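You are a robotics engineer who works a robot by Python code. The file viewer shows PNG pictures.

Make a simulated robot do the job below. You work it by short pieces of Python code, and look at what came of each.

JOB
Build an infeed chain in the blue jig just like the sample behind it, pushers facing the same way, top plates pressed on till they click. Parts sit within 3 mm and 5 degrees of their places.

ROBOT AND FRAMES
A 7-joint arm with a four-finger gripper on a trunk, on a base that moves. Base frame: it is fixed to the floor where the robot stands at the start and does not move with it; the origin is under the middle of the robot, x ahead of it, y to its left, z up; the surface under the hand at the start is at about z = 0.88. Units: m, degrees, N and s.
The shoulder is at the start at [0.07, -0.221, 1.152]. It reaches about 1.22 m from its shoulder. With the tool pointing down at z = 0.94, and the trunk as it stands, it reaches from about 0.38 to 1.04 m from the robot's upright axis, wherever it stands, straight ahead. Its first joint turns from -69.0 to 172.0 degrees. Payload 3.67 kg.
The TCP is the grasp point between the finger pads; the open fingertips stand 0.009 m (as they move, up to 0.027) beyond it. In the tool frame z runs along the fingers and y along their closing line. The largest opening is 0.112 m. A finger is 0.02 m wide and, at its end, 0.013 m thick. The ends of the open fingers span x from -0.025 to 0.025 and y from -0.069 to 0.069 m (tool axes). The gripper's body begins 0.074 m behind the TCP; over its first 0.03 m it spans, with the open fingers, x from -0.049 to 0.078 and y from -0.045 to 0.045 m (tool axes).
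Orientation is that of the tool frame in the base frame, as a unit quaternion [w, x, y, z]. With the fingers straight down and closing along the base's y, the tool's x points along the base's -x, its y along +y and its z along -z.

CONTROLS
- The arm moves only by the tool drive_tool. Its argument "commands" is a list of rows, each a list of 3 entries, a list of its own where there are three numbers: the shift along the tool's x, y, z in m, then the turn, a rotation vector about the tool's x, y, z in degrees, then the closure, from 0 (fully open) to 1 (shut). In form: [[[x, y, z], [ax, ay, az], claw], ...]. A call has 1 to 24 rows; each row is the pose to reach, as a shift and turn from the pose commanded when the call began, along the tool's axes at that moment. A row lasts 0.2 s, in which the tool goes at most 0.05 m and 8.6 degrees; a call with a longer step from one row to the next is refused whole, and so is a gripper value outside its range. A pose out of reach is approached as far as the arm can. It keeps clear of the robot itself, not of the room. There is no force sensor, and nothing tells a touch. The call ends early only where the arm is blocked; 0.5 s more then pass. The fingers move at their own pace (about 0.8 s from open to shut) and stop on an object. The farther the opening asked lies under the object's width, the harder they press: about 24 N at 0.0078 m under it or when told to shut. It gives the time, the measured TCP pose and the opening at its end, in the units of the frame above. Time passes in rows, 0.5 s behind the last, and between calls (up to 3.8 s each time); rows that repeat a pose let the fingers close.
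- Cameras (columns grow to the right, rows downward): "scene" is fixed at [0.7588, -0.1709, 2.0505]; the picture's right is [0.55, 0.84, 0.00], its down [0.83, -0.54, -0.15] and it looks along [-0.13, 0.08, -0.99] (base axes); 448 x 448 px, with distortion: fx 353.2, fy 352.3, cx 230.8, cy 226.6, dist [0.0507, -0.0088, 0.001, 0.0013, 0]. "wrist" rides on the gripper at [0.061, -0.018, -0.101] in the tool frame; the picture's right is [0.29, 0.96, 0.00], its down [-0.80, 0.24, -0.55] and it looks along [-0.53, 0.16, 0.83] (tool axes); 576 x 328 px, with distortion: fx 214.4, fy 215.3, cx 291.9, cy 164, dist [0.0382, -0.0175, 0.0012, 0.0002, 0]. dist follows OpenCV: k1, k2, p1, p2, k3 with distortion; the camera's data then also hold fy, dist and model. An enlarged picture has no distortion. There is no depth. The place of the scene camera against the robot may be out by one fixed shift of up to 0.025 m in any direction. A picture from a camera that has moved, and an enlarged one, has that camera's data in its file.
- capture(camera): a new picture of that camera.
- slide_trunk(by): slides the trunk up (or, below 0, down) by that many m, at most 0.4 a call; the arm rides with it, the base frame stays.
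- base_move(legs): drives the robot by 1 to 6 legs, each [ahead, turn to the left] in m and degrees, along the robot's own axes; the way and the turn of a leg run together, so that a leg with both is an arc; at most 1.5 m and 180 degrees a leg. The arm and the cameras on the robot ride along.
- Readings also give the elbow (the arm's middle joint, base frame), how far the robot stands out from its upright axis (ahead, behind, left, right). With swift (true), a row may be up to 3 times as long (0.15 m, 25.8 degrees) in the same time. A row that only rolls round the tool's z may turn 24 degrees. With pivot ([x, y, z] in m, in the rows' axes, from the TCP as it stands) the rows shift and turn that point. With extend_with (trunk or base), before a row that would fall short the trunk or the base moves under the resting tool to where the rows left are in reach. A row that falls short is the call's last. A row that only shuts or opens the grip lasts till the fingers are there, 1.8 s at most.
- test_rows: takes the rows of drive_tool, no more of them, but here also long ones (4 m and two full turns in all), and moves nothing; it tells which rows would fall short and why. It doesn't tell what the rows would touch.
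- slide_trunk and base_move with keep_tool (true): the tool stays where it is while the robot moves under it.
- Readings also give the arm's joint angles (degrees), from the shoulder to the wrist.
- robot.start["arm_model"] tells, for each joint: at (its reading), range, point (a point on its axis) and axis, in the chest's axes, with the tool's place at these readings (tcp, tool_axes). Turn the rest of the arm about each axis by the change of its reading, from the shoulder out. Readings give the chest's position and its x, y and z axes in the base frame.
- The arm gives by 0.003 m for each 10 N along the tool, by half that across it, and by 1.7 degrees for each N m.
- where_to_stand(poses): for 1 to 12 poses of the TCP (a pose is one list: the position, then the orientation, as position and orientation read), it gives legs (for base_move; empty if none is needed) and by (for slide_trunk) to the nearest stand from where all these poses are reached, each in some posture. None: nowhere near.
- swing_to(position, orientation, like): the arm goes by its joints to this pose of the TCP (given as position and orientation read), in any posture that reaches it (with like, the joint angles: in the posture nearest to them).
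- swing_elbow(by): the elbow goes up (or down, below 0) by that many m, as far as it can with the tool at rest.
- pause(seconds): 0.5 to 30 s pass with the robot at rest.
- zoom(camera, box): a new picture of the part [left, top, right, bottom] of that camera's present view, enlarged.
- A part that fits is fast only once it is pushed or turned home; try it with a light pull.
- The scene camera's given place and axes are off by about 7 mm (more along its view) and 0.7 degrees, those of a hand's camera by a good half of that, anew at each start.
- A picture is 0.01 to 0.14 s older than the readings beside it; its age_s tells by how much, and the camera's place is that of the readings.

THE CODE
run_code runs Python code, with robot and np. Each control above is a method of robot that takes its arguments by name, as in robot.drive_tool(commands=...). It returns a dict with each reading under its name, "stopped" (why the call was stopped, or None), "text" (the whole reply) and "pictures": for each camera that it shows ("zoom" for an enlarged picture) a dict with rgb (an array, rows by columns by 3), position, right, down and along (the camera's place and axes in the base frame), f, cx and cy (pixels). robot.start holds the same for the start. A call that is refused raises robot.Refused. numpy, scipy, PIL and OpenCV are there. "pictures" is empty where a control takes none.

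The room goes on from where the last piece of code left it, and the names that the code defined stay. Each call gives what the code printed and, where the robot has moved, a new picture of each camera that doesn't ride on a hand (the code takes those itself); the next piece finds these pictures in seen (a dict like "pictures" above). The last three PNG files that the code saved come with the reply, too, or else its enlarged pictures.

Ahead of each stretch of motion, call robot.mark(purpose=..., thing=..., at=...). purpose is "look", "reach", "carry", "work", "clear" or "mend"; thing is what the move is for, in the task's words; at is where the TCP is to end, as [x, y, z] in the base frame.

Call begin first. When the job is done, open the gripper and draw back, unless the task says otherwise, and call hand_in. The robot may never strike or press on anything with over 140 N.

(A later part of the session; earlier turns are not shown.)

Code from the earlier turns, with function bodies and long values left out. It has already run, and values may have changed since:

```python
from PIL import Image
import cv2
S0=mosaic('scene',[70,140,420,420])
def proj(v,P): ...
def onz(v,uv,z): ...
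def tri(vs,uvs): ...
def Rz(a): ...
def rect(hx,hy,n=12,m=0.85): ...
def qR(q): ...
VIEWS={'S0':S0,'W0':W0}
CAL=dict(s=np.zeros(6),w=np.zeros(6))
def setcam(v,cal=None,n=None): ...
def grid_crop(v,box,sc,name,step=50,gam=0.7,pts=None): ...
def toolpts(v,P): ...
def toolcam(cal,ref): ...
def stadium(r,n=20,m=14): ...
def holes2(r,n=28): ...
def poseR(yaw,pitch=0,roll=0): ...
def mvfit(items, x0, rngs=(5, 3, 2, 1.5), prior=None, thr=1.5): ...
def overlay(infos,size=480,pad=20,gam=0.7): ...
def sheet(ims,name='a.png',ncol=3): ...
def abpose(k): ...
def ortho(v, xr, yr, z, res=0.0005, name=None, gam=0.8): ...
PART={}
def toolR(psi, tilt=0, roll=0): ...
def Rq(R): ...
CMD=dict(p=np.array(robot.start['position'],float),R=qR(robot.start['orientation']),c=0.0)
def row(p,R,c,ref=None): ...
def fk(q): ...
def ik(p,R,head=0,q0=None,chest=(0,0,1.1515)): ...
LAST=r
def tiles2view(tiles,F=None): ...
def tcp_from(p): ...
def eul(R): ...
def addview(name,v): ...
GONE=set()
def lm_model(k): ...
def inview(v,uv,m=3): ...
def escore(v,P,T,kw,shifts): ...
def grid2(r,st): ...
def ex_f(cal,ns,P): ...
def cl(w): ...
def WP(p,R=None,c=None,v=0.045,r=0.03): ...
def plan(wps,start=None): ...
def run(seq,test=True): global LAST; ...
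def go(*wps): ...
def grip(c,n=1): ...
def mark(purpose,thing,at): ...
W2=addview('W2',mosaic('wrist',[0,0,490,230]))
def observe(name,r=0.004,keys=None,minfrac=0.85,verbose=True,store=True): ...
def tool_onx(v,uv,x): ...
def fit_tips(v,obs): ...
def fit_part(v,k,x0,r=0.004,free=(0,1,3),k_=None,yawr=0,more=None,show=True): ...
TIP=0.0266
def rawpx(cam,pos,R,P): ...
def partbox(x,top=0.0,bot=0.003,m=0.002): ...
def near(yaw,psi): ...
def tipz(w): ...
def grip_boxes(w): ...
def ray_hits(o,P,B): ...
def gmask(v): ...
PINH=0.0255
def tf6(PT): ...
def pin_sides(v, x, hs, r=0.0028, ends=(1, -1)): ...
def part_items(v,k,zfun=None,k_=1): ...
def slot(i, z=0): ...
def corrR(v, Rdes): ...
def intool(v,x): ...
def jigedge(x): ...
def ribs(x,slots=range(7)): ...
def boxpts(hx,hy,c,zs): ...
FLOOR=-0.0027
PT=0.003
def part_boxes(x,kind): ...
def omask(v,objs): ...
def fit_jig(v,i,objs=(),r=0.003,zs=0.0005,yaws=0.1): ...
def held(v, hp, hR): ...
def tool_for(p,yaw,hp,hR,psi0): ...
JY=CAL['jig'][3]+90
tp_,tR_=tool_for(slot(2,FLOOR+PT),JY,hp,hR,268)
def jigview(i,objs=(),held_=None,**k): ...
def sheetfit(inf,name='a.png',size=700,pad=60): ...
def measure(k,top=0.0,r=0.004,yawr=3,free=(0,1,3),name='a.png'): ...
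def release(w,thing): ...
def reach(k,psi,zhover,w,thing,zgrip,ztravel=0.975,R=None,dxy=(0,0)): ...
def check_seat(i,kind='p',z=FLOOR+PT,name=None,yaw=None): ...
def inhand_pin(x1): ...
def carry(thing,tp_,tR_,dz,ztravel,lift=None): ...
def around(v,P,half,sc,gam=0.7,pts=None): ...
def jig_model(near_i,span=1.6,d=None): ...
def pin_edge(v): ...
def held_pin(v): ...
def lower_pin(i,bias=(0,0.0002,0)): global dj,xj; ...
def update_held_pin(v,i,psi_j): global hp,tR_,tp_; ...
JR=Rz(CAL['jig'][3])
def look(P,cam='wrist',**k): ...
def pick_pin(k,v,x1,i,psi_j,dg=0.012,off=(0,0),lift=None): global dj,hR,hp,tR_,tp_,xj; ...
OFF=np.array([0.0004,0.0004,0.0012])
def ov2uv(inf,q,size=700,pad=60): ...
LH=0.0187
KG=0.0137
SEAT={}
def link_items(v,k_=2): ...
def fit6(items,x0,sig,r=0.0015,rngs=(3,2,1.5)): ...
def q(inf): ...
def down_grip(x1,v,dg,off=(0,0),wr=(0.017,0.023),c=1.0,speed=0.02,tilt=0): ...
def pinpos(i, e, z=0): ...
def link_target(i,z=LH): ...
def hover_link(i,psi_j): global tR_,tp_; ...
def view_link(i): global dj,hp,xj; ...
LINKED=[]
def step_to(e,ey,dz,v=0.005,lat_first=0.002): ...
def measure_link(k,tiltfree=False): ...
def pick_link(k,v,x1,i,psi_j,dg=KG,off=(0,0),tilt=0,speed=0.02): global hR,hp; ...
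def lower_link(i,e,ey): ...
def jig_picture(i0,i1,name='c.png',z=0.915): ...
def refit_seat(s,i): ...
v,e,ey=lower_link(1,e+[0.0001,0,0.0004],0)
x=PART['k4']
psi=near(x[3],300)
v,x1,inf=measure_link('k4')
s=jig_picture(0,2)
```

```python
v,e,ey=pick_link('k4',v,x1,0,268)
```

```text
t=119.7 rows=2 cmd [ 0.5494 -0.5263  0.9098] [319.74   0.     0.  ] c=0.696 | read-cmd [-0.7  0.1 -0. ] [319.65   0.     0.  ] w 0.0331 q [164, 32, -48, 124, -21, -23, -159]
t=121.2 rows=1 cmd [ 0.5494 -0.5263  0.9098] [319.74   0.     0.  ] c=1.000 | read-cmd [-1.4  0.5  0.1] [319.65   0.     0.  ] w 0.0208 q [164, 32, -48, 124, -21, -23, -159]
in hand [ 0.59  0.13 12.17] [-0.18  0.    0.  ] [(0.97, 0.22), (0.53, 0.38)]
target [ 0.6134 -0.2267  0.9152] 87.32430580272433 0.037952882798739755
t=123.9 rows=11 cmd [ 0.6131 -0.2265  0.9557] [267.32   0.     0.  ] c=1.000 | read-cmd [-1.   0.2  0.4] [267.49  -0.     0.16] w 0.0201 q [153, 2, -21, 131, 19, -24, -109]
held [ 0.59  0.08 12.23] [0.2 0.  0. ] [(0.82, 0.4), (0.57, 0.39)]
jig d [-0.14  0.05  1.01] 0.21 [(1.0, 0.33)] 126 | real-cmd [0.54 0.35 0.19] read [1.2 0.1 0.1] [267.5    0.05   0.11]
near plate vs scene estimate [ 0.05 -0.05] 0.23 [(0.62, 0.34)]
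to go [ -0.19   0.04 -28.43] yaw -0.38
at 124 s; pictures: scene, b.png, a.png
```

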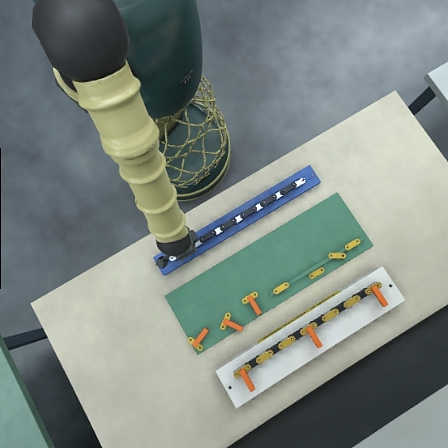

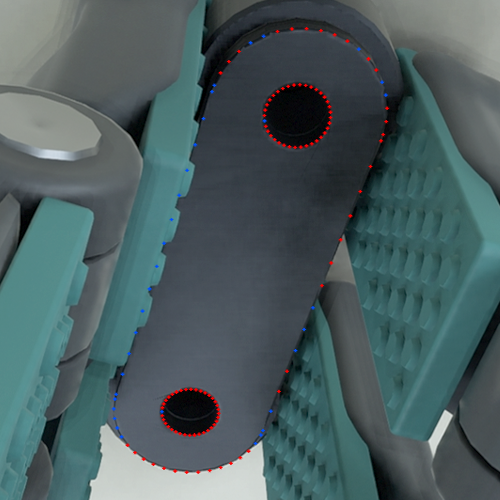

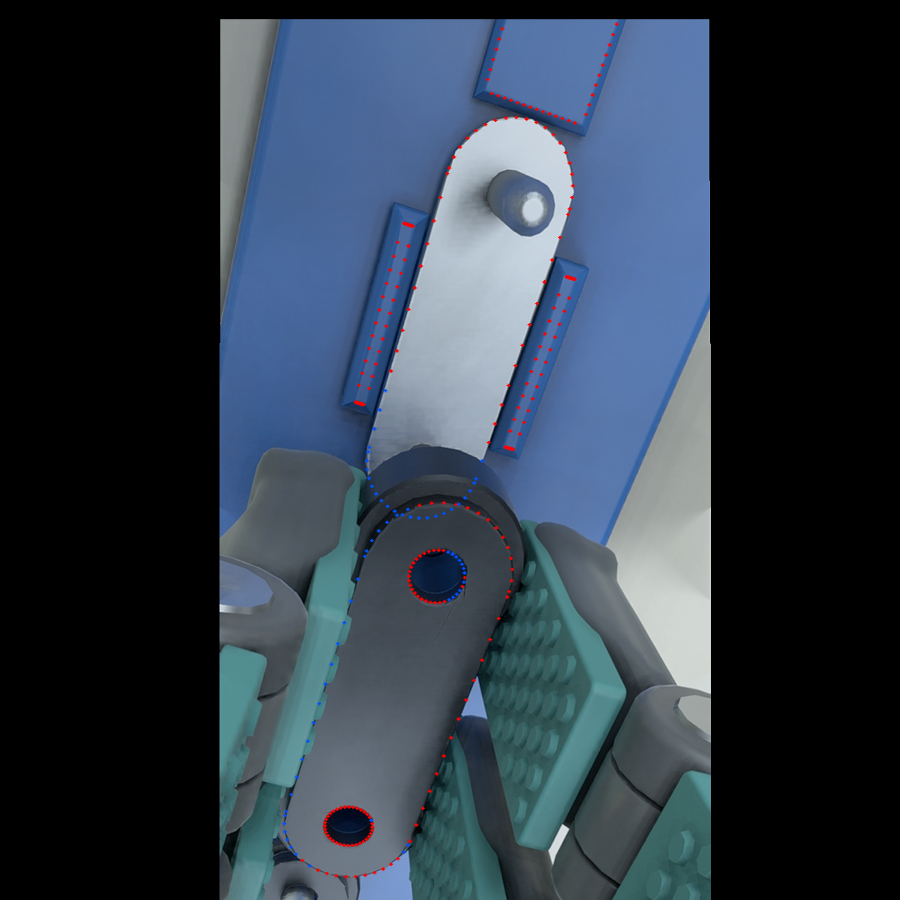

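```python
v,e,ey=lower_link(0,e,0)
x=PART['u3'];Ru=poseR(x[3])
def upts(hw=0.0075,top=0.012,y0=0.0075,y1=-0.056,bot=-0.003):
    P=[]
    for z in (top,):
        for t in np.linspace(y0,y1,25): P+=[[hw,t,z],[-hw,t,z]]
        for t in np.linspace(-hw,hw,7): P+=[[t,y0,z],[t,y1,z]]
    return np.array(P)
def ubox(d):
    hw,top,y0,y1=d; P,T=rect(hw,(y0-y1)/2,14,0.8); return (P+[0,(y0+y1)/2,top])@Ru.T+x[:3],T@Ru.T
for a,b in [((1057,942),(710,571)),((1080,929),(692,511)),((1143,1037),(384,522)),((1121,1051),(415,584))]:
    pass
P2=np.array([(697,589),(677,516),(385,522),(414,584)])*1.5; PS=np.array([(1080,930),(1057,943),(1121,1050),(1143,1037)])
for a,b in zip(PS,P2):
    P=tri([S0,W2],[a,b]);print(np.round((P-x[:3])@Ru*1e3,1),np.round(proj(S0,P)[0]-a,1))
grid_crop(W2,[540,580,1180,1000],2,'c.png',pts=proj(W2,upts()@Ru.T+x[:3]))
```

```text
t=125.1 rows=4 cmd [ 0.6127 -0.2265  0.9266] [267.32   0.     0.  ] c=1.000 | read-cmd [-0.   0.2 -0.1] [267.57   0.16   0.17] w 0.0201 q [150, 4, -20, 131, 19, -21, -109]
held [ 0.61  0.08 12.4 ] [0.51 0.   0.  ] [(0.43, 0.37), (0.49, 0.43)]
jig d [-0.06 -0.06 -0.23] -0.02 [(0.95, 0.38)] 112 | real-cmd [0.46 0.46 1.43] read [1.  0.3 1.4] [267.4    0.04   0.23]
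near plate vs scene estimate [0.02 0.24] 0.17 [(0.54, 0.33)]
to go [ 0.24  0.05 -0.38] yaw -0.59
[ 7.3  5.8 10.3] [ 0.1 -0.4]
[-7.6  5.3  6.5] [-0.8  2.1]
[ -6.9 -57.8   8.8] [-0.1  0.1]
[  6.9 -57.7  10.3] [ 0.5 -1. ]
at 125 s; pictures: scene, a.png, b.png, c.png
```

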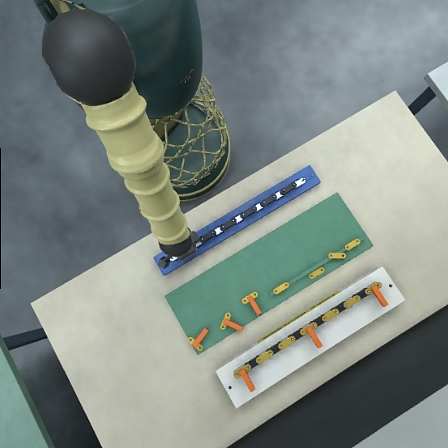

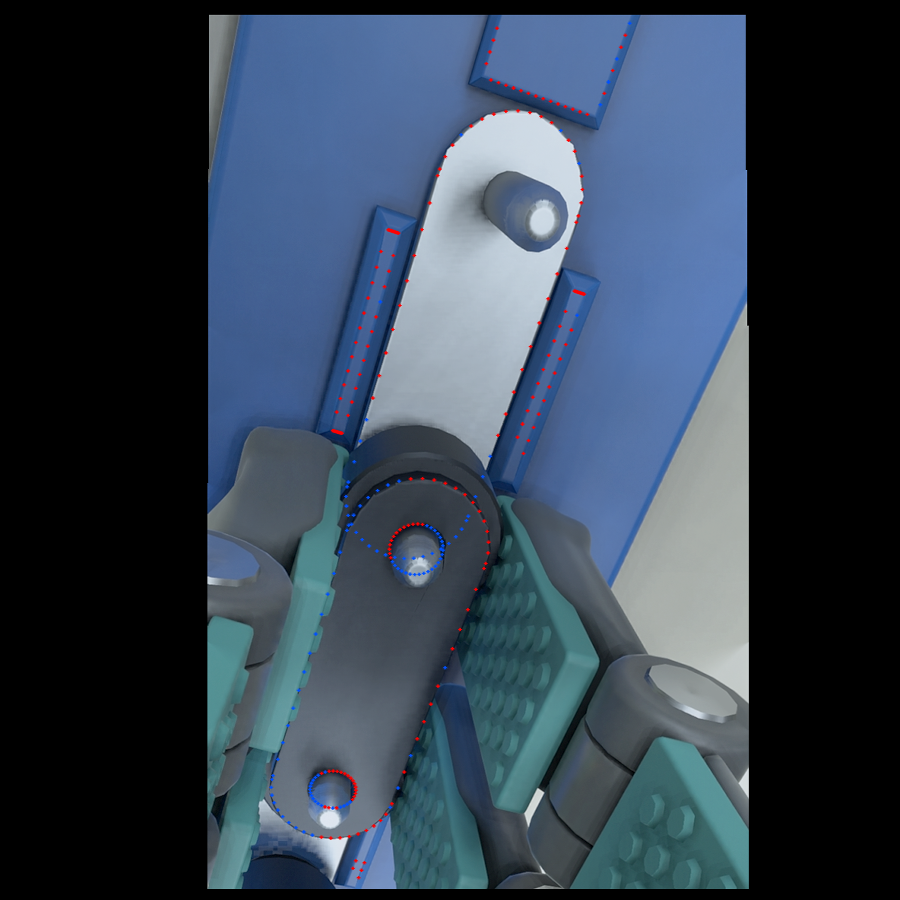

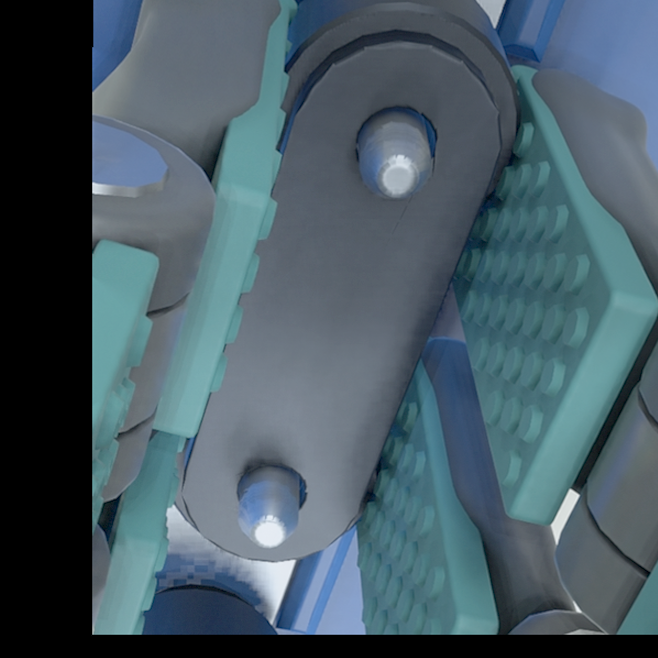

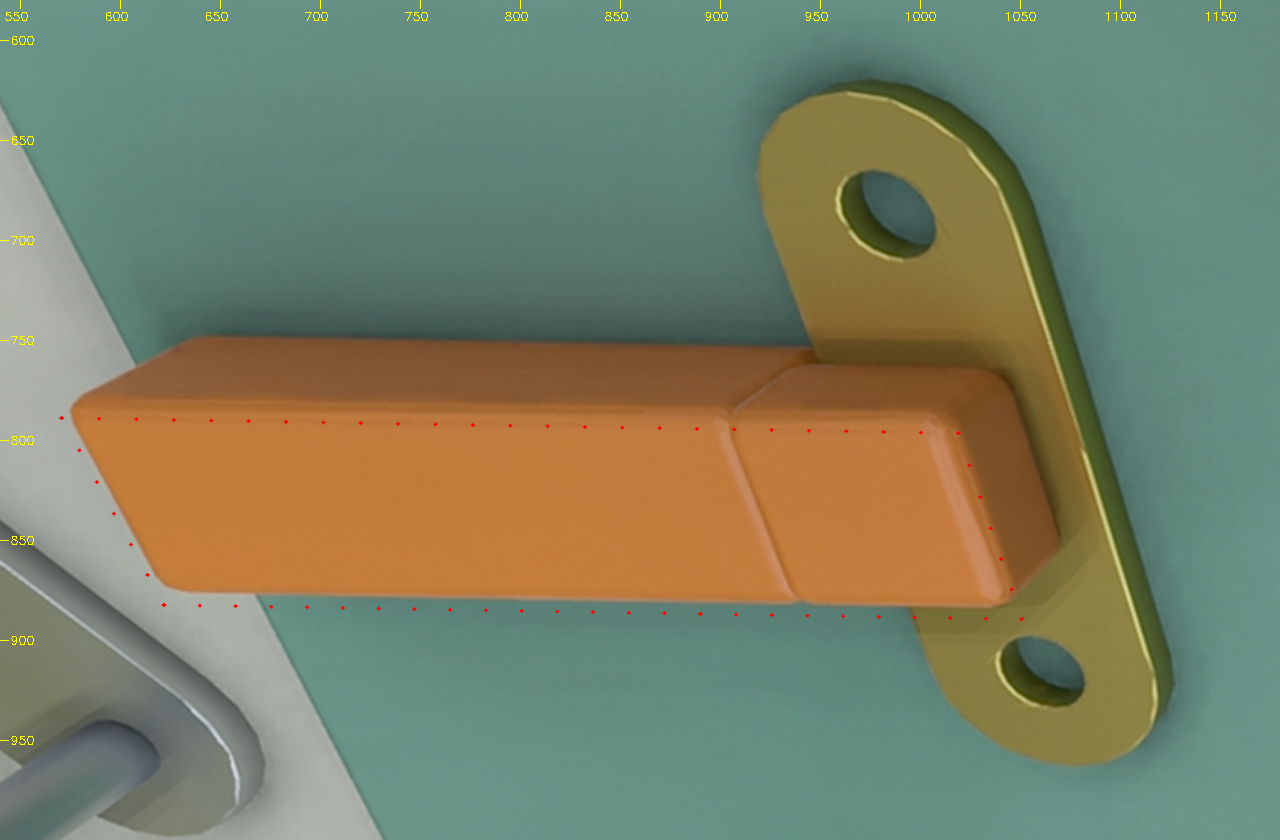

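```python
LINKED.append(0);GONE.update(['k1','k2','k3','k4','k5','k6'])
PART['u1'][3]+=180
HRU=np.array([[0,1.,0],[1,0,0],[0,0,-1]])
def part_boxes(x,kind):
    if kind=='p': return np.array([((-.0285,.0285),(-.0095,.0095),(-.003,0.0003)),((.0158,.0223),(-.0032,.0032),(0,.026)),((-.0223,-.0158),(-.0032,.0032),(0,.026))])
    if kind=='k': return np.array([((-.030,.030),(-.011,.011),(-.019,0.0003))])
    if kind=='t': return np.array([((-.0285,.0285),(-.0095,.0095),(-.0032,0.0003))])
    if kind=='u': return np.array([((-.0285,.0285),(-.0095,.0095),(-.0032,0.0003)),((-.0085,.0085),(-.0585,.0065),(0,.0103))])
    if kind=='o': return np.array([((-.0085,.0085),(-.0585,.0065),(-0.001,.0103))])
def top_items(v,x,pusher,k_=2,holes=True):
    m=omask(v,[(x,'o')] if pusher else [])
    it=[(v,tf6(stadium(0.009,24,24)),dict(colw=[1,0,-.5],sign=-1,k=k_,mask=m,thr=0.8,w=0.6))]
    if holes: it.append((v,tf6(holes2(0.00325,36)),dict(colw=[1,0,0],sign=1,k=k_,mask=m,thr=0.8)))
    return it
def measure_top(k,tiltfree=False):
    x=PART[k]; v=look(partbox(x,0.01 if k[0]=='u' else 0,m=0.004)); v['w']=LAST['grip_width']
    x1,inf=fit6(top_items(v,x,k[0]=='u'),x,[.01,.01,.001,5,3 if tiltfree else 1e-3,2 if tiltfree else 1e-3],r=0.003)
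    print(k,'at',x1,'d',np.round((x1-x)[:3]*1e3,2),np.round((x1-x)[3:],2),q(inf),'read',np.round((v['tp']-v['cmd'])*1e3,1),np.round(eul(v['tR']),2),'w',v['w'])
    sheetfit(inf,'a.png',800,80); return v,x1,inf
release(0.032,'inner link')
x=PART['u2'];psi=x[3]+90
reach('u2',psi,x[2]+0.021+TIP,0.052,'pusher plate',x[2]+0.0007+TIP,ztravel=0.968)
v,x1,inf=measure_top('u2')
s=jig_picture(0,6)
```

```text
t=125.6 rows=1 cmd [ 0.6127 -0.2265  0.9266] [267.32   0.     0.  ] c=0.714 | read-cmd [-0.3  1.6  0.2] [267.57  -0.     0.16] w 0.0325 q [150, 4, -20, 131, 19, -21, -109]
t=128.2 rows=11 cmd [ 0.8689 -0.2487  0.935 ] [212.21   0.     0.  ] c=0.536 | read-cmd [ 0.3  0.4 -0.3] [212.16   0.25   0.05] w 0.0511 q [129, -3, -33, 93, 37, -48, -63]
u2 at [  0.8693  -0.2478   0.8895 122.1691  -0.      -0.    ] d [0.03 0.46 0.85] [-0.04  0.   -0.  ] [(0.78, 0.18), (1.0, 0.22)] read [0.  1.2 0. ] [212.08   0.22   0.1 ] w 0.0511
at 128 s; pictures: scene, a.png, c.png
```

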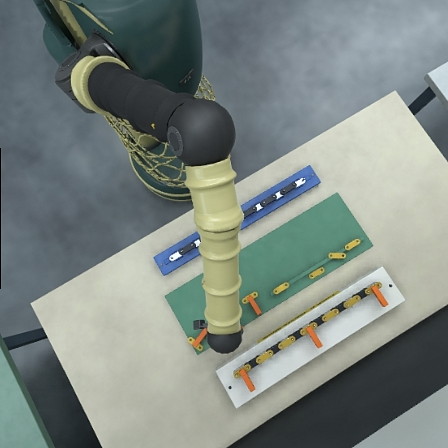

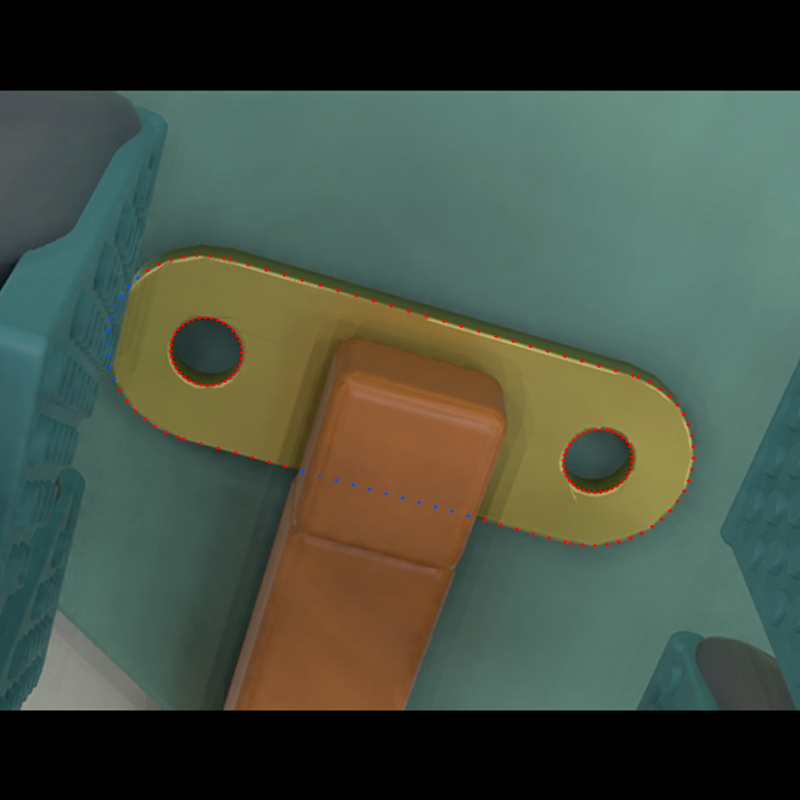

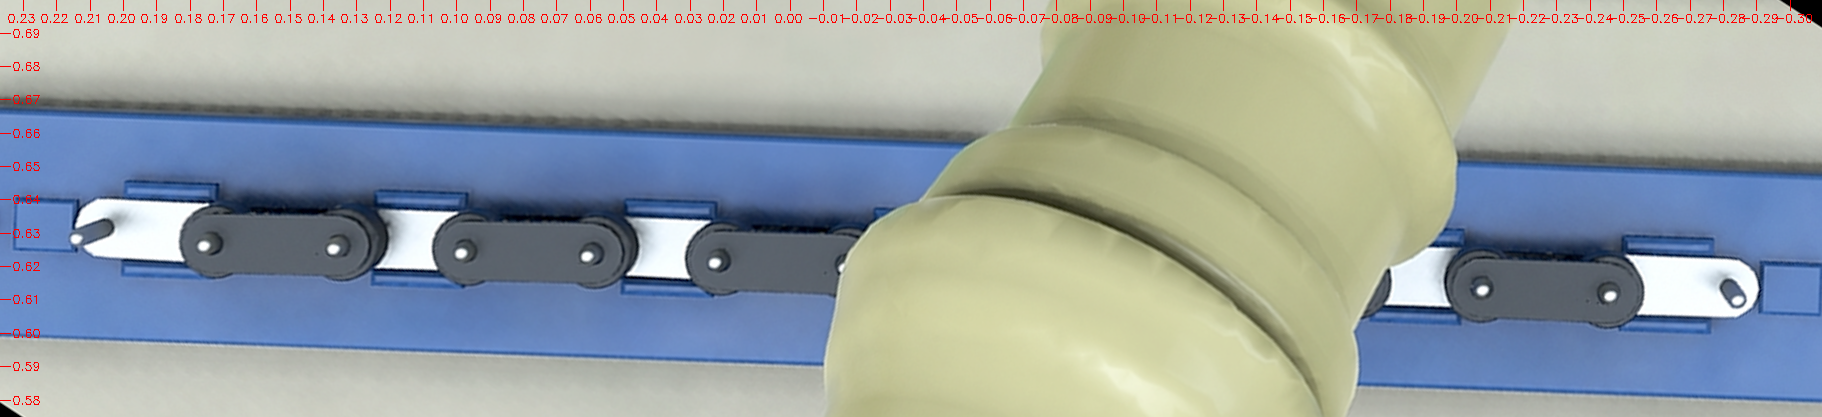

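```python
def grip_pusher(v,x1,gap=0.0006):
    psi=eul(CMD['R'])[0]; psi+=near(x1[3]+90,psi)-eul(v['TR'])[0]; R=toolR(psi)
    G=x1[:3]+[0,0,TIP+gap]-OFF
    go(WP(G+[0,0,0.008],R,cl(0.027),v=0.012,r=0),WP(G,v=0.008)); grip(1.0)
    assert 0.013<LAST['grip_width']<0.018
vu=v;xu=x1
grip_pusher(v,x1)
hp=np.array([0,0,TIP+0.0006]);hR=HRU
vg=look(partbox(x1,0.01));vg['w']=LAST['grip_width']
xh=held(vg,hp,hR)
def upoints(x):
    P=np.concatenate([stadium(0.009,24,24)[0],rect(0.008,0.0075,10,1)[0]+[0,-0.0015,0.010]]);return P@poseR(*x[3:6]).T+x[:3]
Image.fromarray(around(vg,xh[:3],260,2,pts=proj(vg,upoints(xh)))).save('a.png')
Image.fromarray(around(vu,xu[:3],260,2,pts=proj(vu,upoints(xu)))).save('b.png')
```

```text
t=129.2 rows=3 cmd [ 0.8689 -0.2482  0.9155] [212.3   0.    0. ] c=0.759 | read-cmd [-0.1 -0.1  0.3] [212.16   0.25   0.05] w 0.0273 q [128, -2, -32, 93, 38, -47, -64]
t=130.0 rows=1 cmd [ 0.8689 -0.2482  0.9155] [212.3   0.    0. ] c=1.000 | read-cmd [-0.6  0.  -0.1] [212.27   0.14   0.08] w 0.0161 q [128, -2, -32, 93, 38, -47, -64]
at 130 s; pictures: scene, a.png, b.png
```

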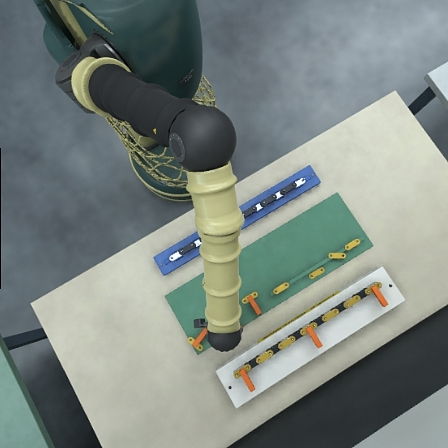

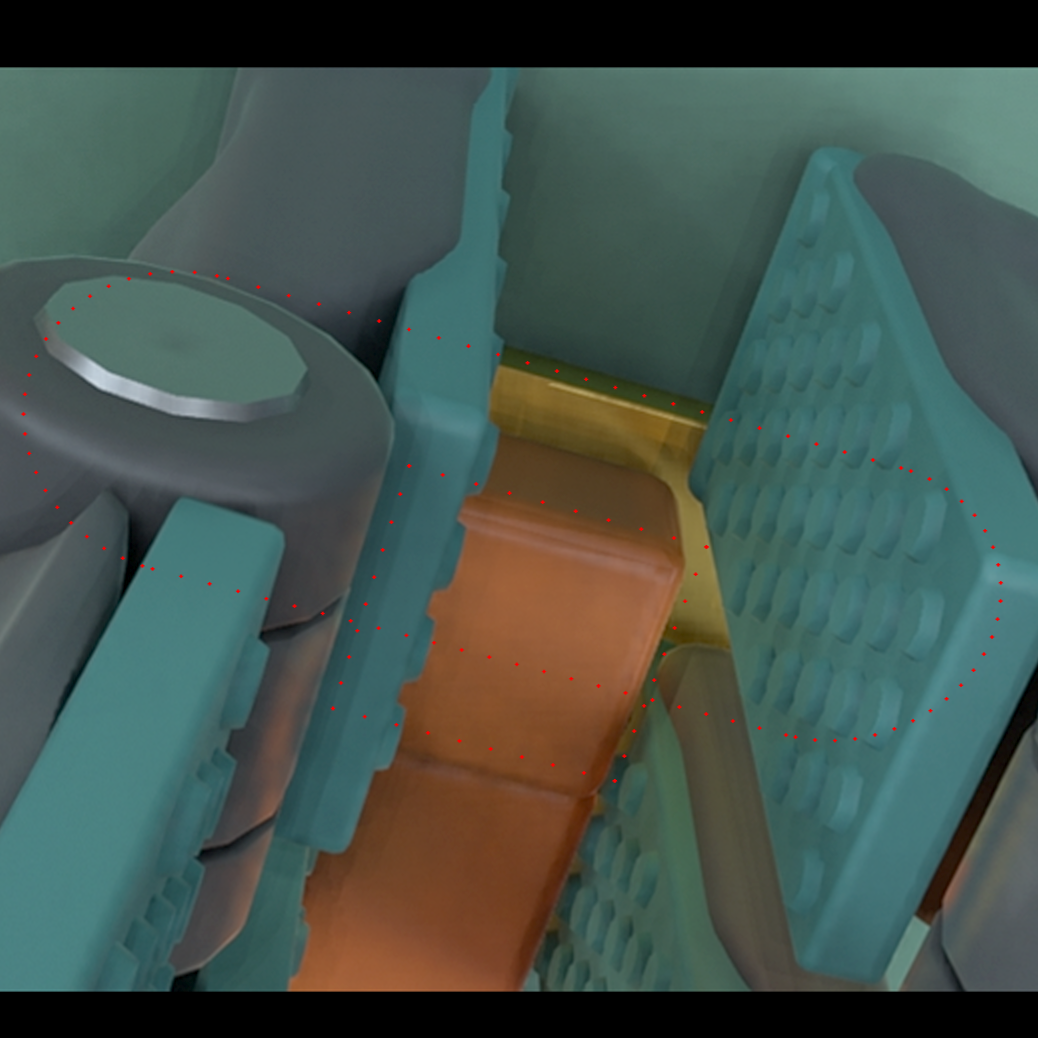

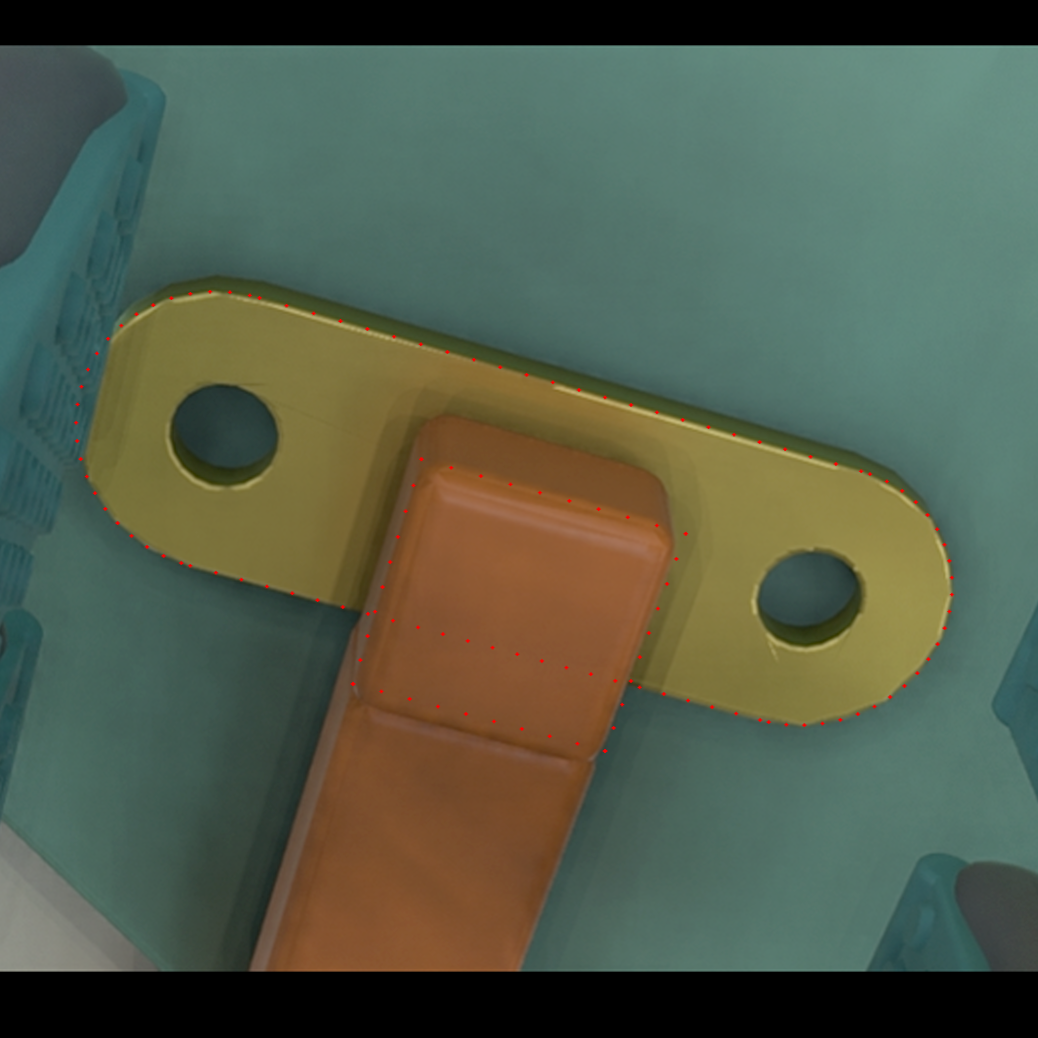

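```python
ZPIN=slot(0,FLOOR+PT+PINH)[2]
def tip_scene(s,P0):
    uv=proj(s,P0)[0]; g=s['rgb'].astype(float).min(2); x0,y0=np.round(uv).astype(int)
    if not inview(s,uv[None],8)[0]: return None
    yy,xx=np.mgrid[y0-6:y0+7,x0-6:x0+7]; pa=g[y0-6:y0+7,x0-6:x0+7]; c=uv.copy()
    for _ in range(4):
        m=((xx-c[0])**2+(yy-c[1])**2)<4.3**2; w=np.clip((pa-np.percentile(pa[m],15))/(pa[m].max()*0.8-np.percentile(pa[m],15)),0,1)*m; w=np.clip(w-0.3,0,1)
        c=np.array([(w*xx).sum(),(w*yy).sum()])/w.sum()
    return onz(s,c,P0[2])[0],c
sviews=[v_ for v_ in VIEWS.values() if v_['cam']=='scene' and 'name' in v_]
print([(v_['name'],v_['rgb'].shape) for v_ in sviews[-4:]])
TIPS={};ims=[]
for i in range(7):
    for e_ in (-1,1):
        P0=pinpos(i,e_,PINH)
        s_={0:sviews[-1],1:(sviews[-1] if e_<0 else sviews[-2]),2:sviews[-2],3:sviews[-3]}.get(i,sviews[-1])
        r=tip_scene(s_,P0)
        if r: TIPS[i,e_]=r[0]; print(i,e_,np.round((r[0]-P0)[:2]*1e3,2),np.round(((r[0]-slot(i))@JR)[:2]*1e3-[0,e_*19.05],2)); ims.append(around(s_,r[0],15,6,pts=[r[1]]))
sheet([i[:170,:170] for i in ims],'b.png',7)
def held_edge(v):
    xh=held(v,hp,hR); t=np.linspace(-0.007,0.008,24); PTm=(np.stack([t,0*t+0.009,0*t],1),np.stack([0*t-1,0*t,0*t],1))
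    kw=dict(colw=[1,0,-.5],sign=-1,k=2,mask=gmask(v),thr=0.8)
    G=np.array([[a,0,0] for a in np.arange(-0.002,0.00201,0.0001)])@v['TR'].T; P,T=tf6(PTm)(xh); keep=kw['mask'](proj(v,P),P)>0
    d=G[escore(v,P[keep],T[keep],dict(kw,cap=40),G).argmax()]; ax=v['TR'][:,0]
    x,inf=mvfit([(v,lambda y:tf6(PTm)(xh+np.r_[d+y[0]*ax,y[1],0,0]),kw)],[0,0],rngs=(2,1.5),prior=lambda y:[y[1]/0.5])
    xh=xh+np.r_[d+x[0]*ax,x[1],0,0]; print('in hand',np.round(intool(v,xh)[0]*1e3,2),'yaw',round(x[1],2),q(inf)); return xh,inf
xh,inf=held_edge(vg);hp=intool(vg,xh)[0];GONE.add('u2')
TT=0.0032; ZHOME=slot(0,FLOOR+PT+LH+TT)[2]; print(ZPIN,ZHOME)
def top_target(i):
    a,b=TIPS[i,-1],TIPS[i,1]; d=b-a; return np.r_[((a+b)/2)[:2],ZHOME],np.degrees(np.arctan2(d[1],d[0]))
print(top_target(3),slot(3))
```

```text
[('V58', (577, 763, 3)), ('V63', (516, 653, 3)), ('V68', (448, 531, 3)), ('V73', (727, 1012, 3))]
0 -1 [-0.1   0.26] [-0.35 -0.09]
0 1 [-0.17  0.2 ] [-0.4  -0.15]
1 -1 [-0.24  0.37] [-0.08 -0.05]
1 1 [-0.16 -0.01] [-0.31 -0.42]
2 -1 [-0.43  0.08] [-0.74 -0.21]
2 1 [0.08 0.06] [ 0.04 -0.22]
3 -1 [ 0.42 -0.7 ] [ 0.19 -0.08]
3 1 [-0.13 -0.63] [-0.47 -0.03]
4 -1 [-0.65  0.69] [-0.23  0.7 ]
4 1 [-0.13  0.66] [0.33 0.69]
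5 -1 [ 0.04 -0.16] [-0.14  0.25]
5 1 [-0.22 -0.16] [-0.25  0.23]
6 -1 [-0.19  0.02] [-0.69  0.84]
6 1 [-0.07  0.01] [0.02 0.83]
in hand [-0.54  0.   27.2 ] yaw -0.02 [(0.58, 0.11)]
0.9220246356493865 0.9184246356493865
(array([ 0.6202, -0.0362,  0.9184]), np.float64(88.91131263328468)) [ 0.6203 -0.0362  0.8962]
at 130 s; pictures: b.png
```

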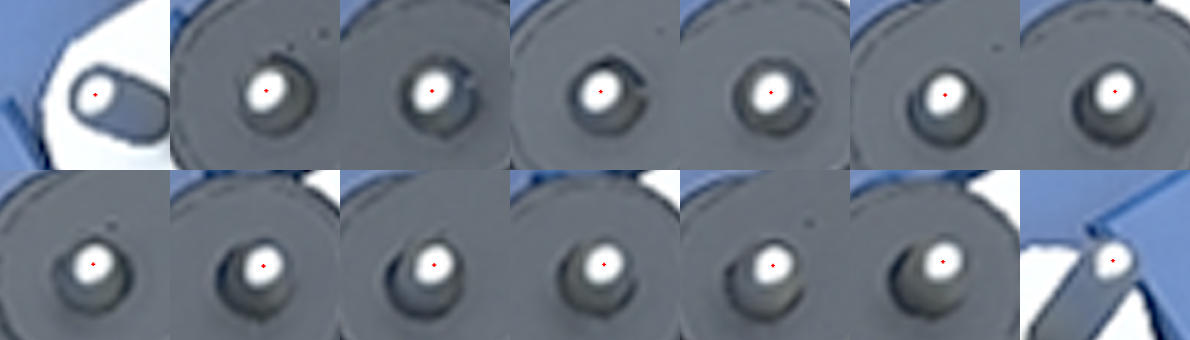

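```python
def tool_for1(p,yaw,hp,hR):
    R=Rz(yaw)@hR.T; return np.array(p)-R@hp,R
def hover_top(i,thing,psi_j=None,dz=0.0108):
    global tp_,tR_
    c,yaw=top_target(i); yaw=JY+0.7*(yaw-JY)
    tp_,tR_=tool_for1(c,yaw,hp,hR) if psi_j is None else tool_for(c,yaw,hp,hR,psi_j)
    carry(thing,tp_,tR_,dz,0.972)
hover_top(3,'pusher plate')
P=np.array([slot(3)+[a,b,z] for a in (-.035,.012) for b in (-.075,.075) for z in (0,0.026)])
v=look(P);v['w']=LAST['grip_width'];print(v['rgb'].shape)
xh,inh=held_edge(v)
tp=np.array(list(TIPS.values()))
grid_crop(v,[0,0,v['rgb'].shape[1],v['rgb'].shape[0]],1,'a.png',pts=np.r_[proj(v,tp),proj(v,tf6(jig_model(3))(np.r_[slot(3),CAL['jig'][3],0,0])[0])],step=100)
```

```text
t=132.6 rows=11 cmd [ 0.6192 -0.0366  0.9552] [178.61   0.     0.  ] c=1.000 | read-cmd [-0.6 -0.6 -0.8] [178.74   0.34   0.  ] w 0.0161 q [152, -13, -6, 126, 30, -30, -9]
(842, 1495, 3)
in hand [ 0.72  0.   27.2 ] yaw 0.01 [(0.58, 0.07)]
at 133 s; pictures: scene, a.png
```

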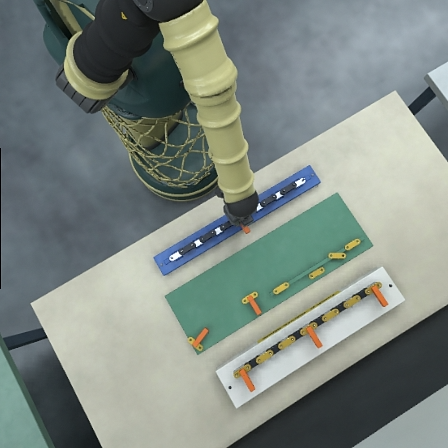

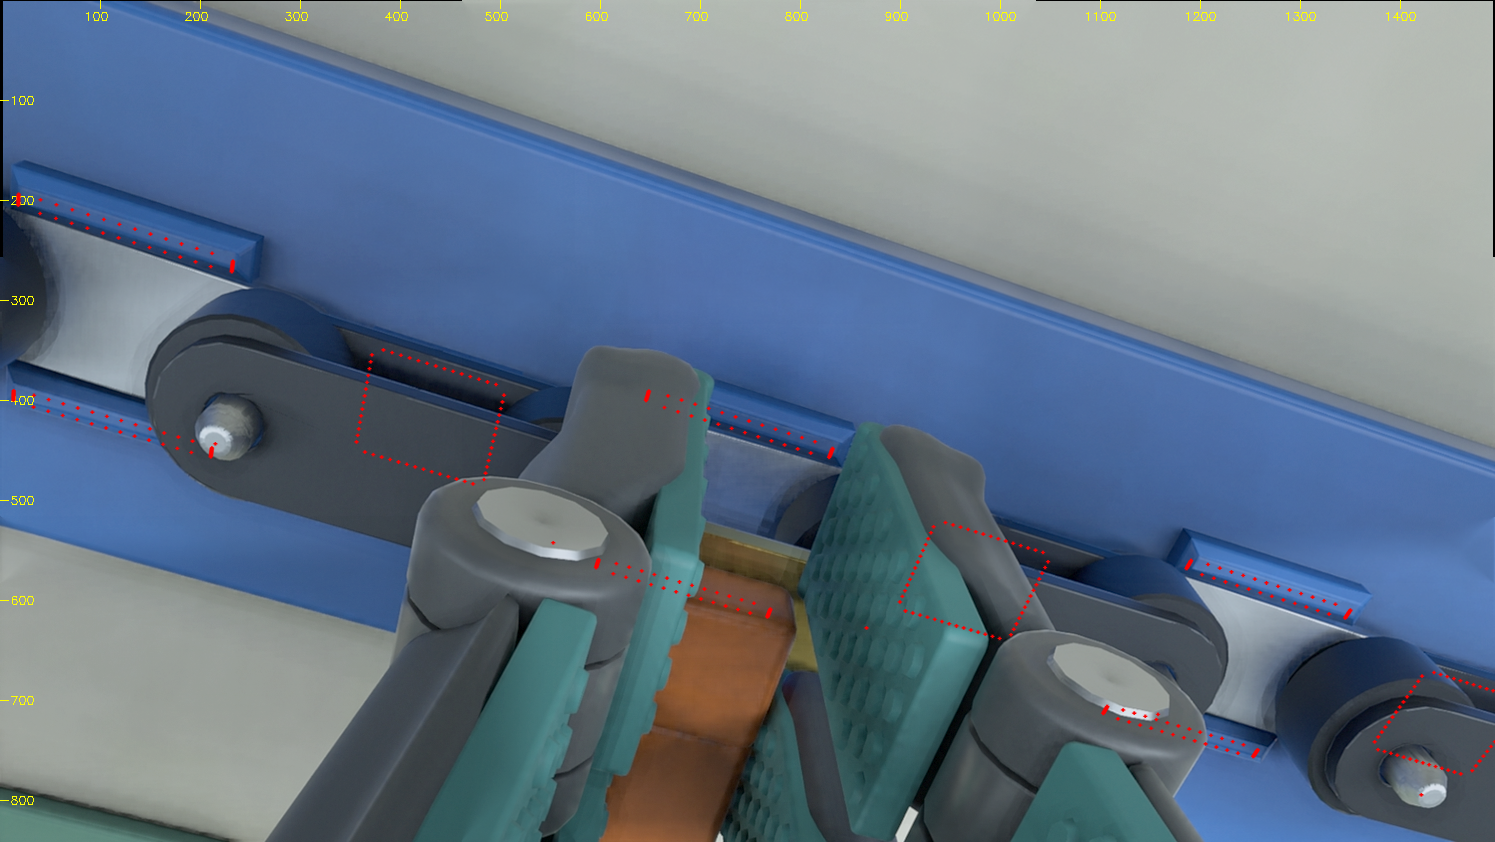

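```python
def toolpatch(v,P,half=60):
    tc=toolcam(CAL,v); c=proj(tc,P)[0]; M=np.array([[1,0,half-c[0]],[0,1,half-c[1]]]); return cv2.warpAffine(v['rgb'],M,(2*half,2*half),flags=cv2.INTER_CUBIC)
def show_same(vs,P,half=110,sc=2.5,name='b.png'):
    ims=[cv2.resize(toolpatch(v_,P,half),None,fx=sc,fy=sc,interpolation=cv2.INTER_CUBIC) for v_ in vs]
    ims=[(255*(im/255.)**0.7).astype(np.uint8) for im in ims]
    for im in ims:
        for t in range(0,im.shape[0],50): im[t,::6]=(255,255,255); im[::6,t]=(255,255,255)
    sheet(ims,name,len(ims))
show_same([vg,v],hp+[0.003,0,-0.005])
TOPS={}
def chain_objs():
    return [(np.r_[slot(n+.5,FLOOR+PT+LH),JY,0,0],'k') for n in LINKED]+[(np.r_[slot(n)[:2],ZHOME,JY,0,0],kd) for n,kd in TOPS.items()]
def view_top(v,i,kind):
    xh=held(v,hp,hR); objs=chain_objs()+[(xh,kind)]
    xj,inj,dj=fit_jig(v,i,objs,zs=0.0006)
    print('jig d',np.round(dj[:3]*1e3,2),round(dj[3],2),q(inj),len(inj[0]['uv']),'| real-cmd',np.round((OFF-dj[:3])*1e3,2),'read',np.round((v['tp']-v['cmd'])*1e3,1),np.round(eul(v['tR']),2))
    c,yaw=top_target(i); e=c+dj[:3]-xh[:3]; ey=(yaw-xh[3]+90)%180-90
    print('to go',np.round(e*1e3,2),'yaw',round(ey,2)); return e,ey,inj,dj
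e,ey,inj,dj=view_top(v,3,'u')
for k_,u in (((2,1),(215,439)),((4,1),(1433,795))): print(k_,(onz(v,u,ZPIN+dj[2])[0]-TIPS[k_]-dj[:3])*1e3)
sheetfit(inj,'a.png',1200,30)
```

```text
jig d [-0.79  0.36  0.77] -0.12 [(0.85, 0.31)] 135 | real-cmd [1.19 0.04 0.43] read [ 0.7 -1.4  0.3] [178.71   0.3    0.16]
to go [ -0.65   0.44 -10.03] yaw 0.2
(2, 1) [-0.0339 -0.1705  0.    ]
(4, 1) [0.1024 0.5361 0.    ]
at 133 s; pictures: b.png, a.png
```

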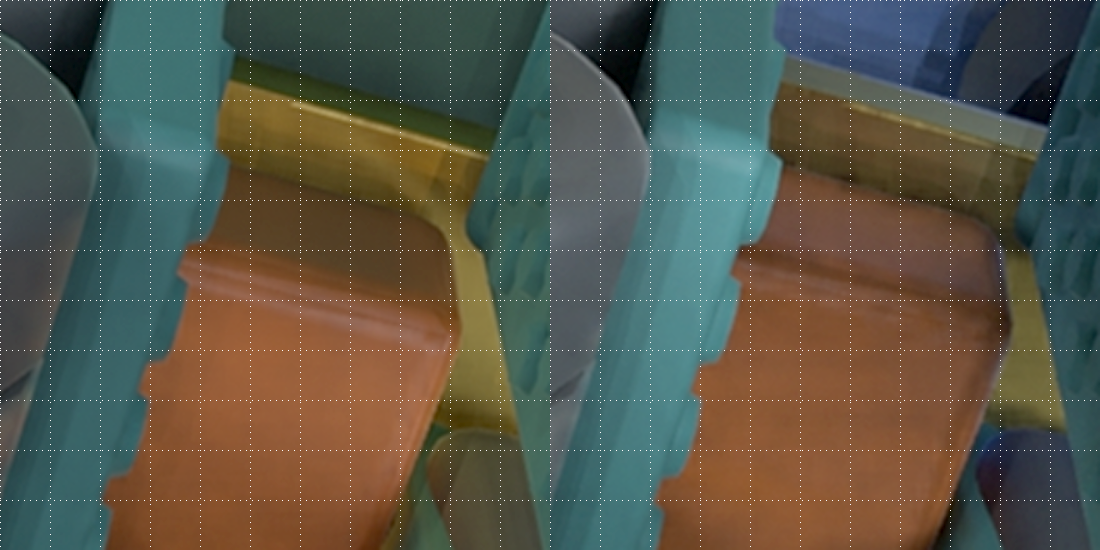

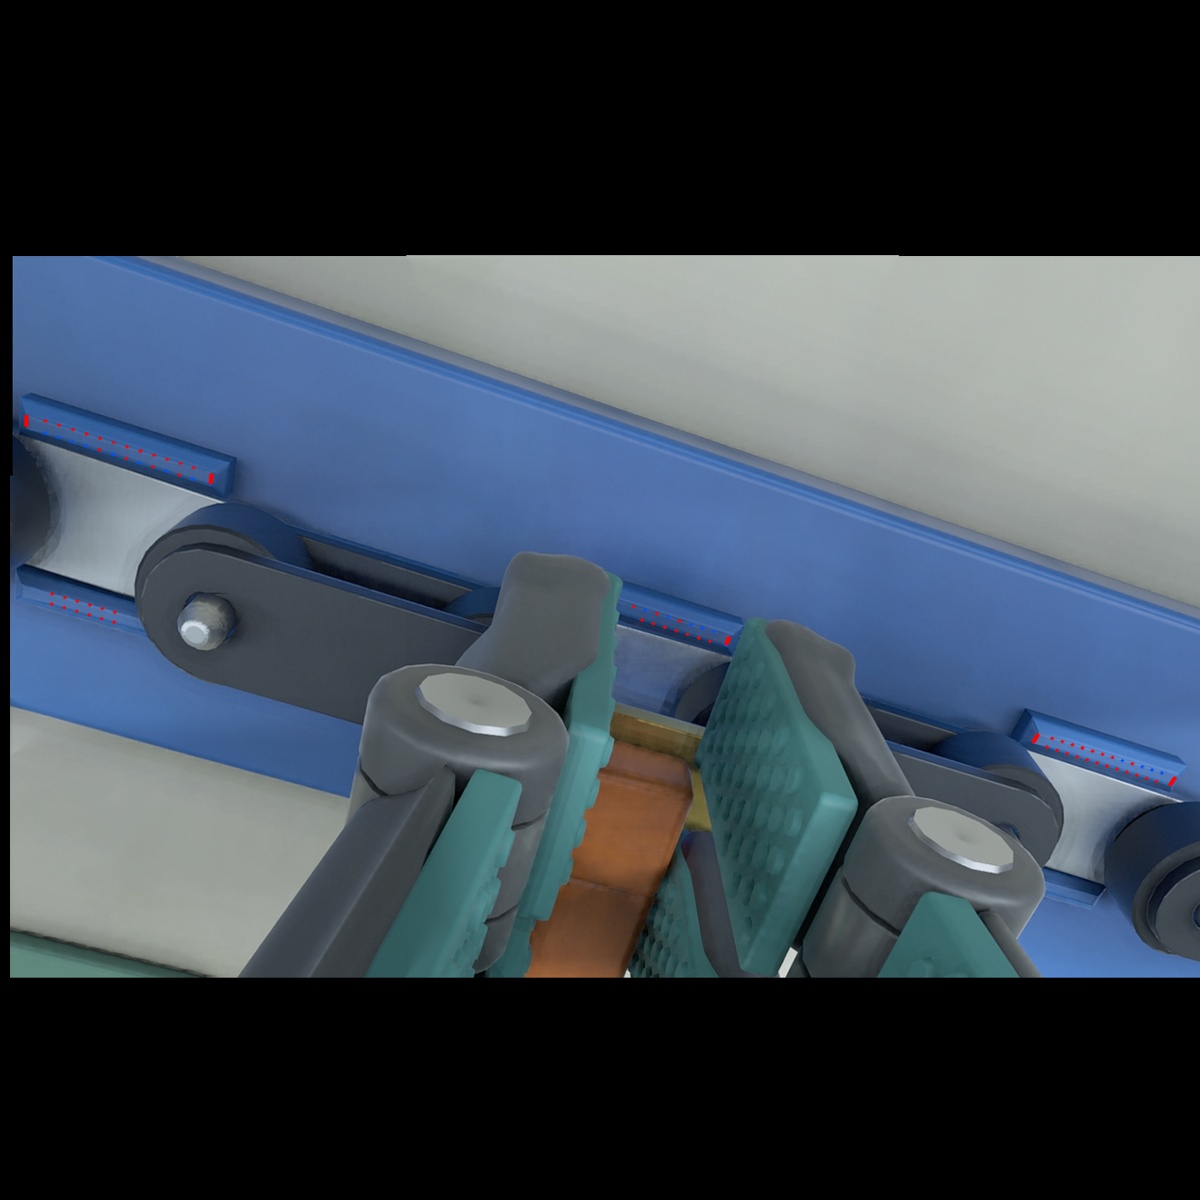

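```python
def look_top(i,kind,name='a.png'):
    if abs(CMD['R'][0,0])>0.5: P=np.array([slot(i)+[a,b,z] for a in (-.02,.012) for b in (-.085,.085) for z in (0,0.026)])
    else:
        s=np.sign(CMD['R'][1,0]); P=np.array([slot(i)+[a,b,z] for a in (-.016,.016) for b in (s*.085,-s*0.03) for z in (0,0.026)])
    v=look(P);v['w']=LAST['grip_width']; e,ey,inj,dj=view_top(v,i,kind); sheetfit(inj,name,900,30); return v,e,ey,dj
mark('carry','pusher plate',CMD['p']+e)
step_to(e,0,-e[2],v=0.004)
zc0=CMD['p'][2]
v2,e,ey,dj=look_top(3,'u')
show_same([v,v2],hp+[0.003,0,-0.005])
```

```text
t=133.5 rows=3 cmd [ 0.6186 -0.0362  0.9452] [178.61   0.     0.  ] c=1.000 | read-cmd [-0.6  0.1  1.1] [178.74   0.34   0.  ] w 0.0161 q [151, -13, -6, 127, 31, -28, -9]
jig d [-0.43 -0.11 -0.17] -0.08 [(0.68, 0.37)] 134 | real-cmd [0.83 0.51 1.37] read [-0.  -0.1  1.5] [178.83   0.18   0.03]
to go [ 0.31 -0.54 -0.94] yaw 0.08
at 133 s; pictures: scene, a.png, b.png
```

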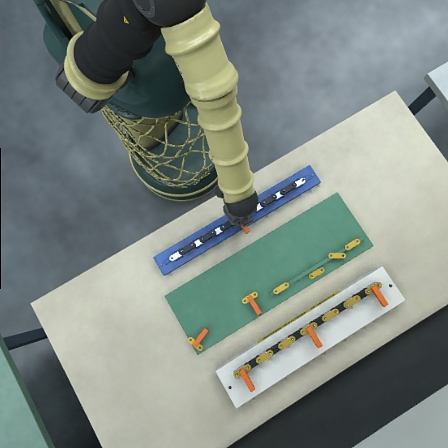

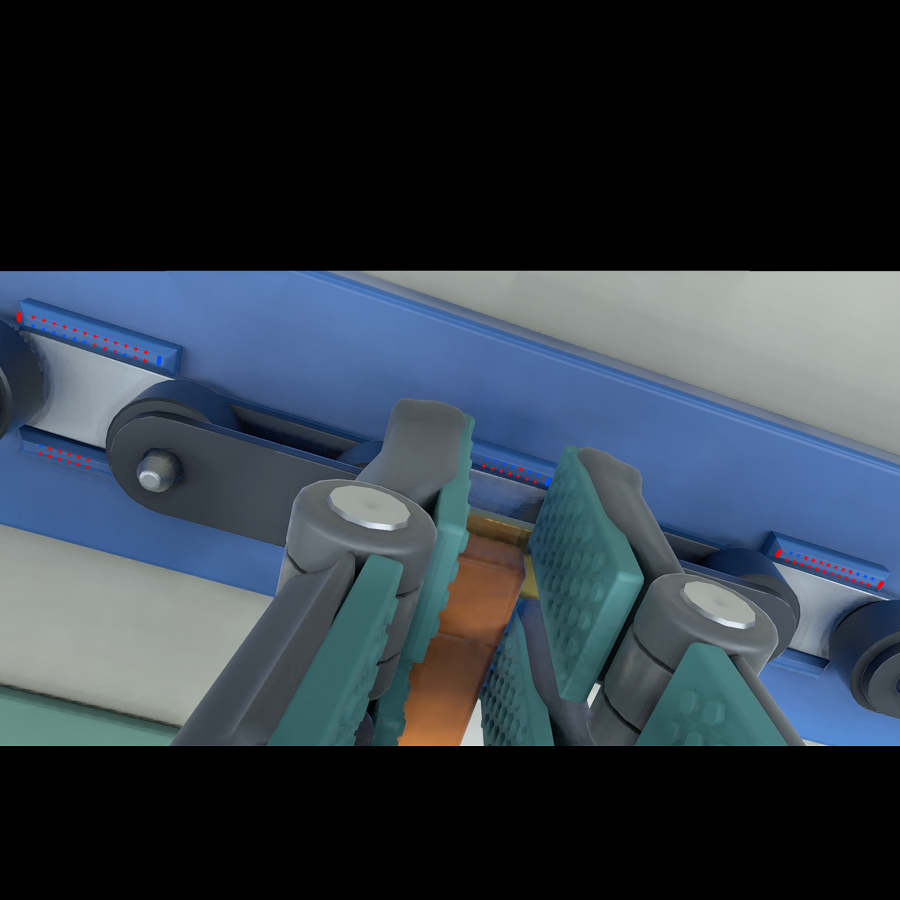

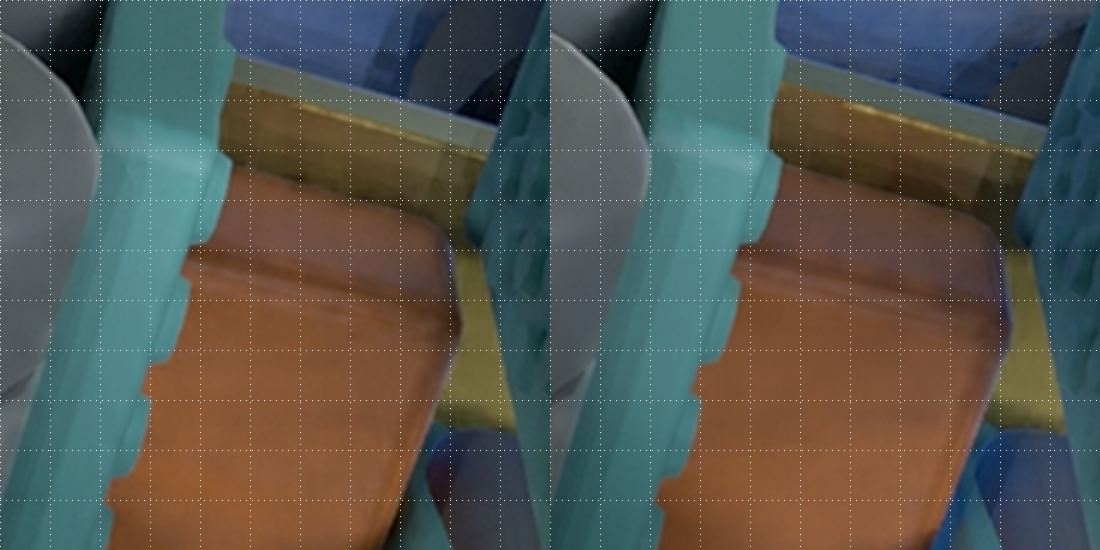

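```python
mark('work','press pusher plate home',CMD['p']+OFF-[0,0,0.001])
go(WP(CMD['p']+[0,0,-0.0095],v=0.004))
v3,e,ey,dj=look_top(3,'u')
show_same([v2,v3],hp+[0.003,0,-0.005])
```

```text
t=134.2 rows=3 cmd [ 0.6186 -0.0362  0.9357] [178.61   0.     0.  ] c=1.000 | read-cmd [-0.5  0.2 10.2] [178.63  -0.23   0.11] w 0.0161 q [150, -13, -6, 126, 31, -28, -9]
jig d [-1.02 -1.1  -0.08] 0.05 [(0.52, 0.42)] 122 | real-cmd [1.42 1.5  1.28] read [ 1.1 -0.4 10.6] [178.76   0.04   0.08]
to go [-0.35 -1.5   8.65] yaw 0.16
at 134 s; pictures: scene, a.png, b.png
```

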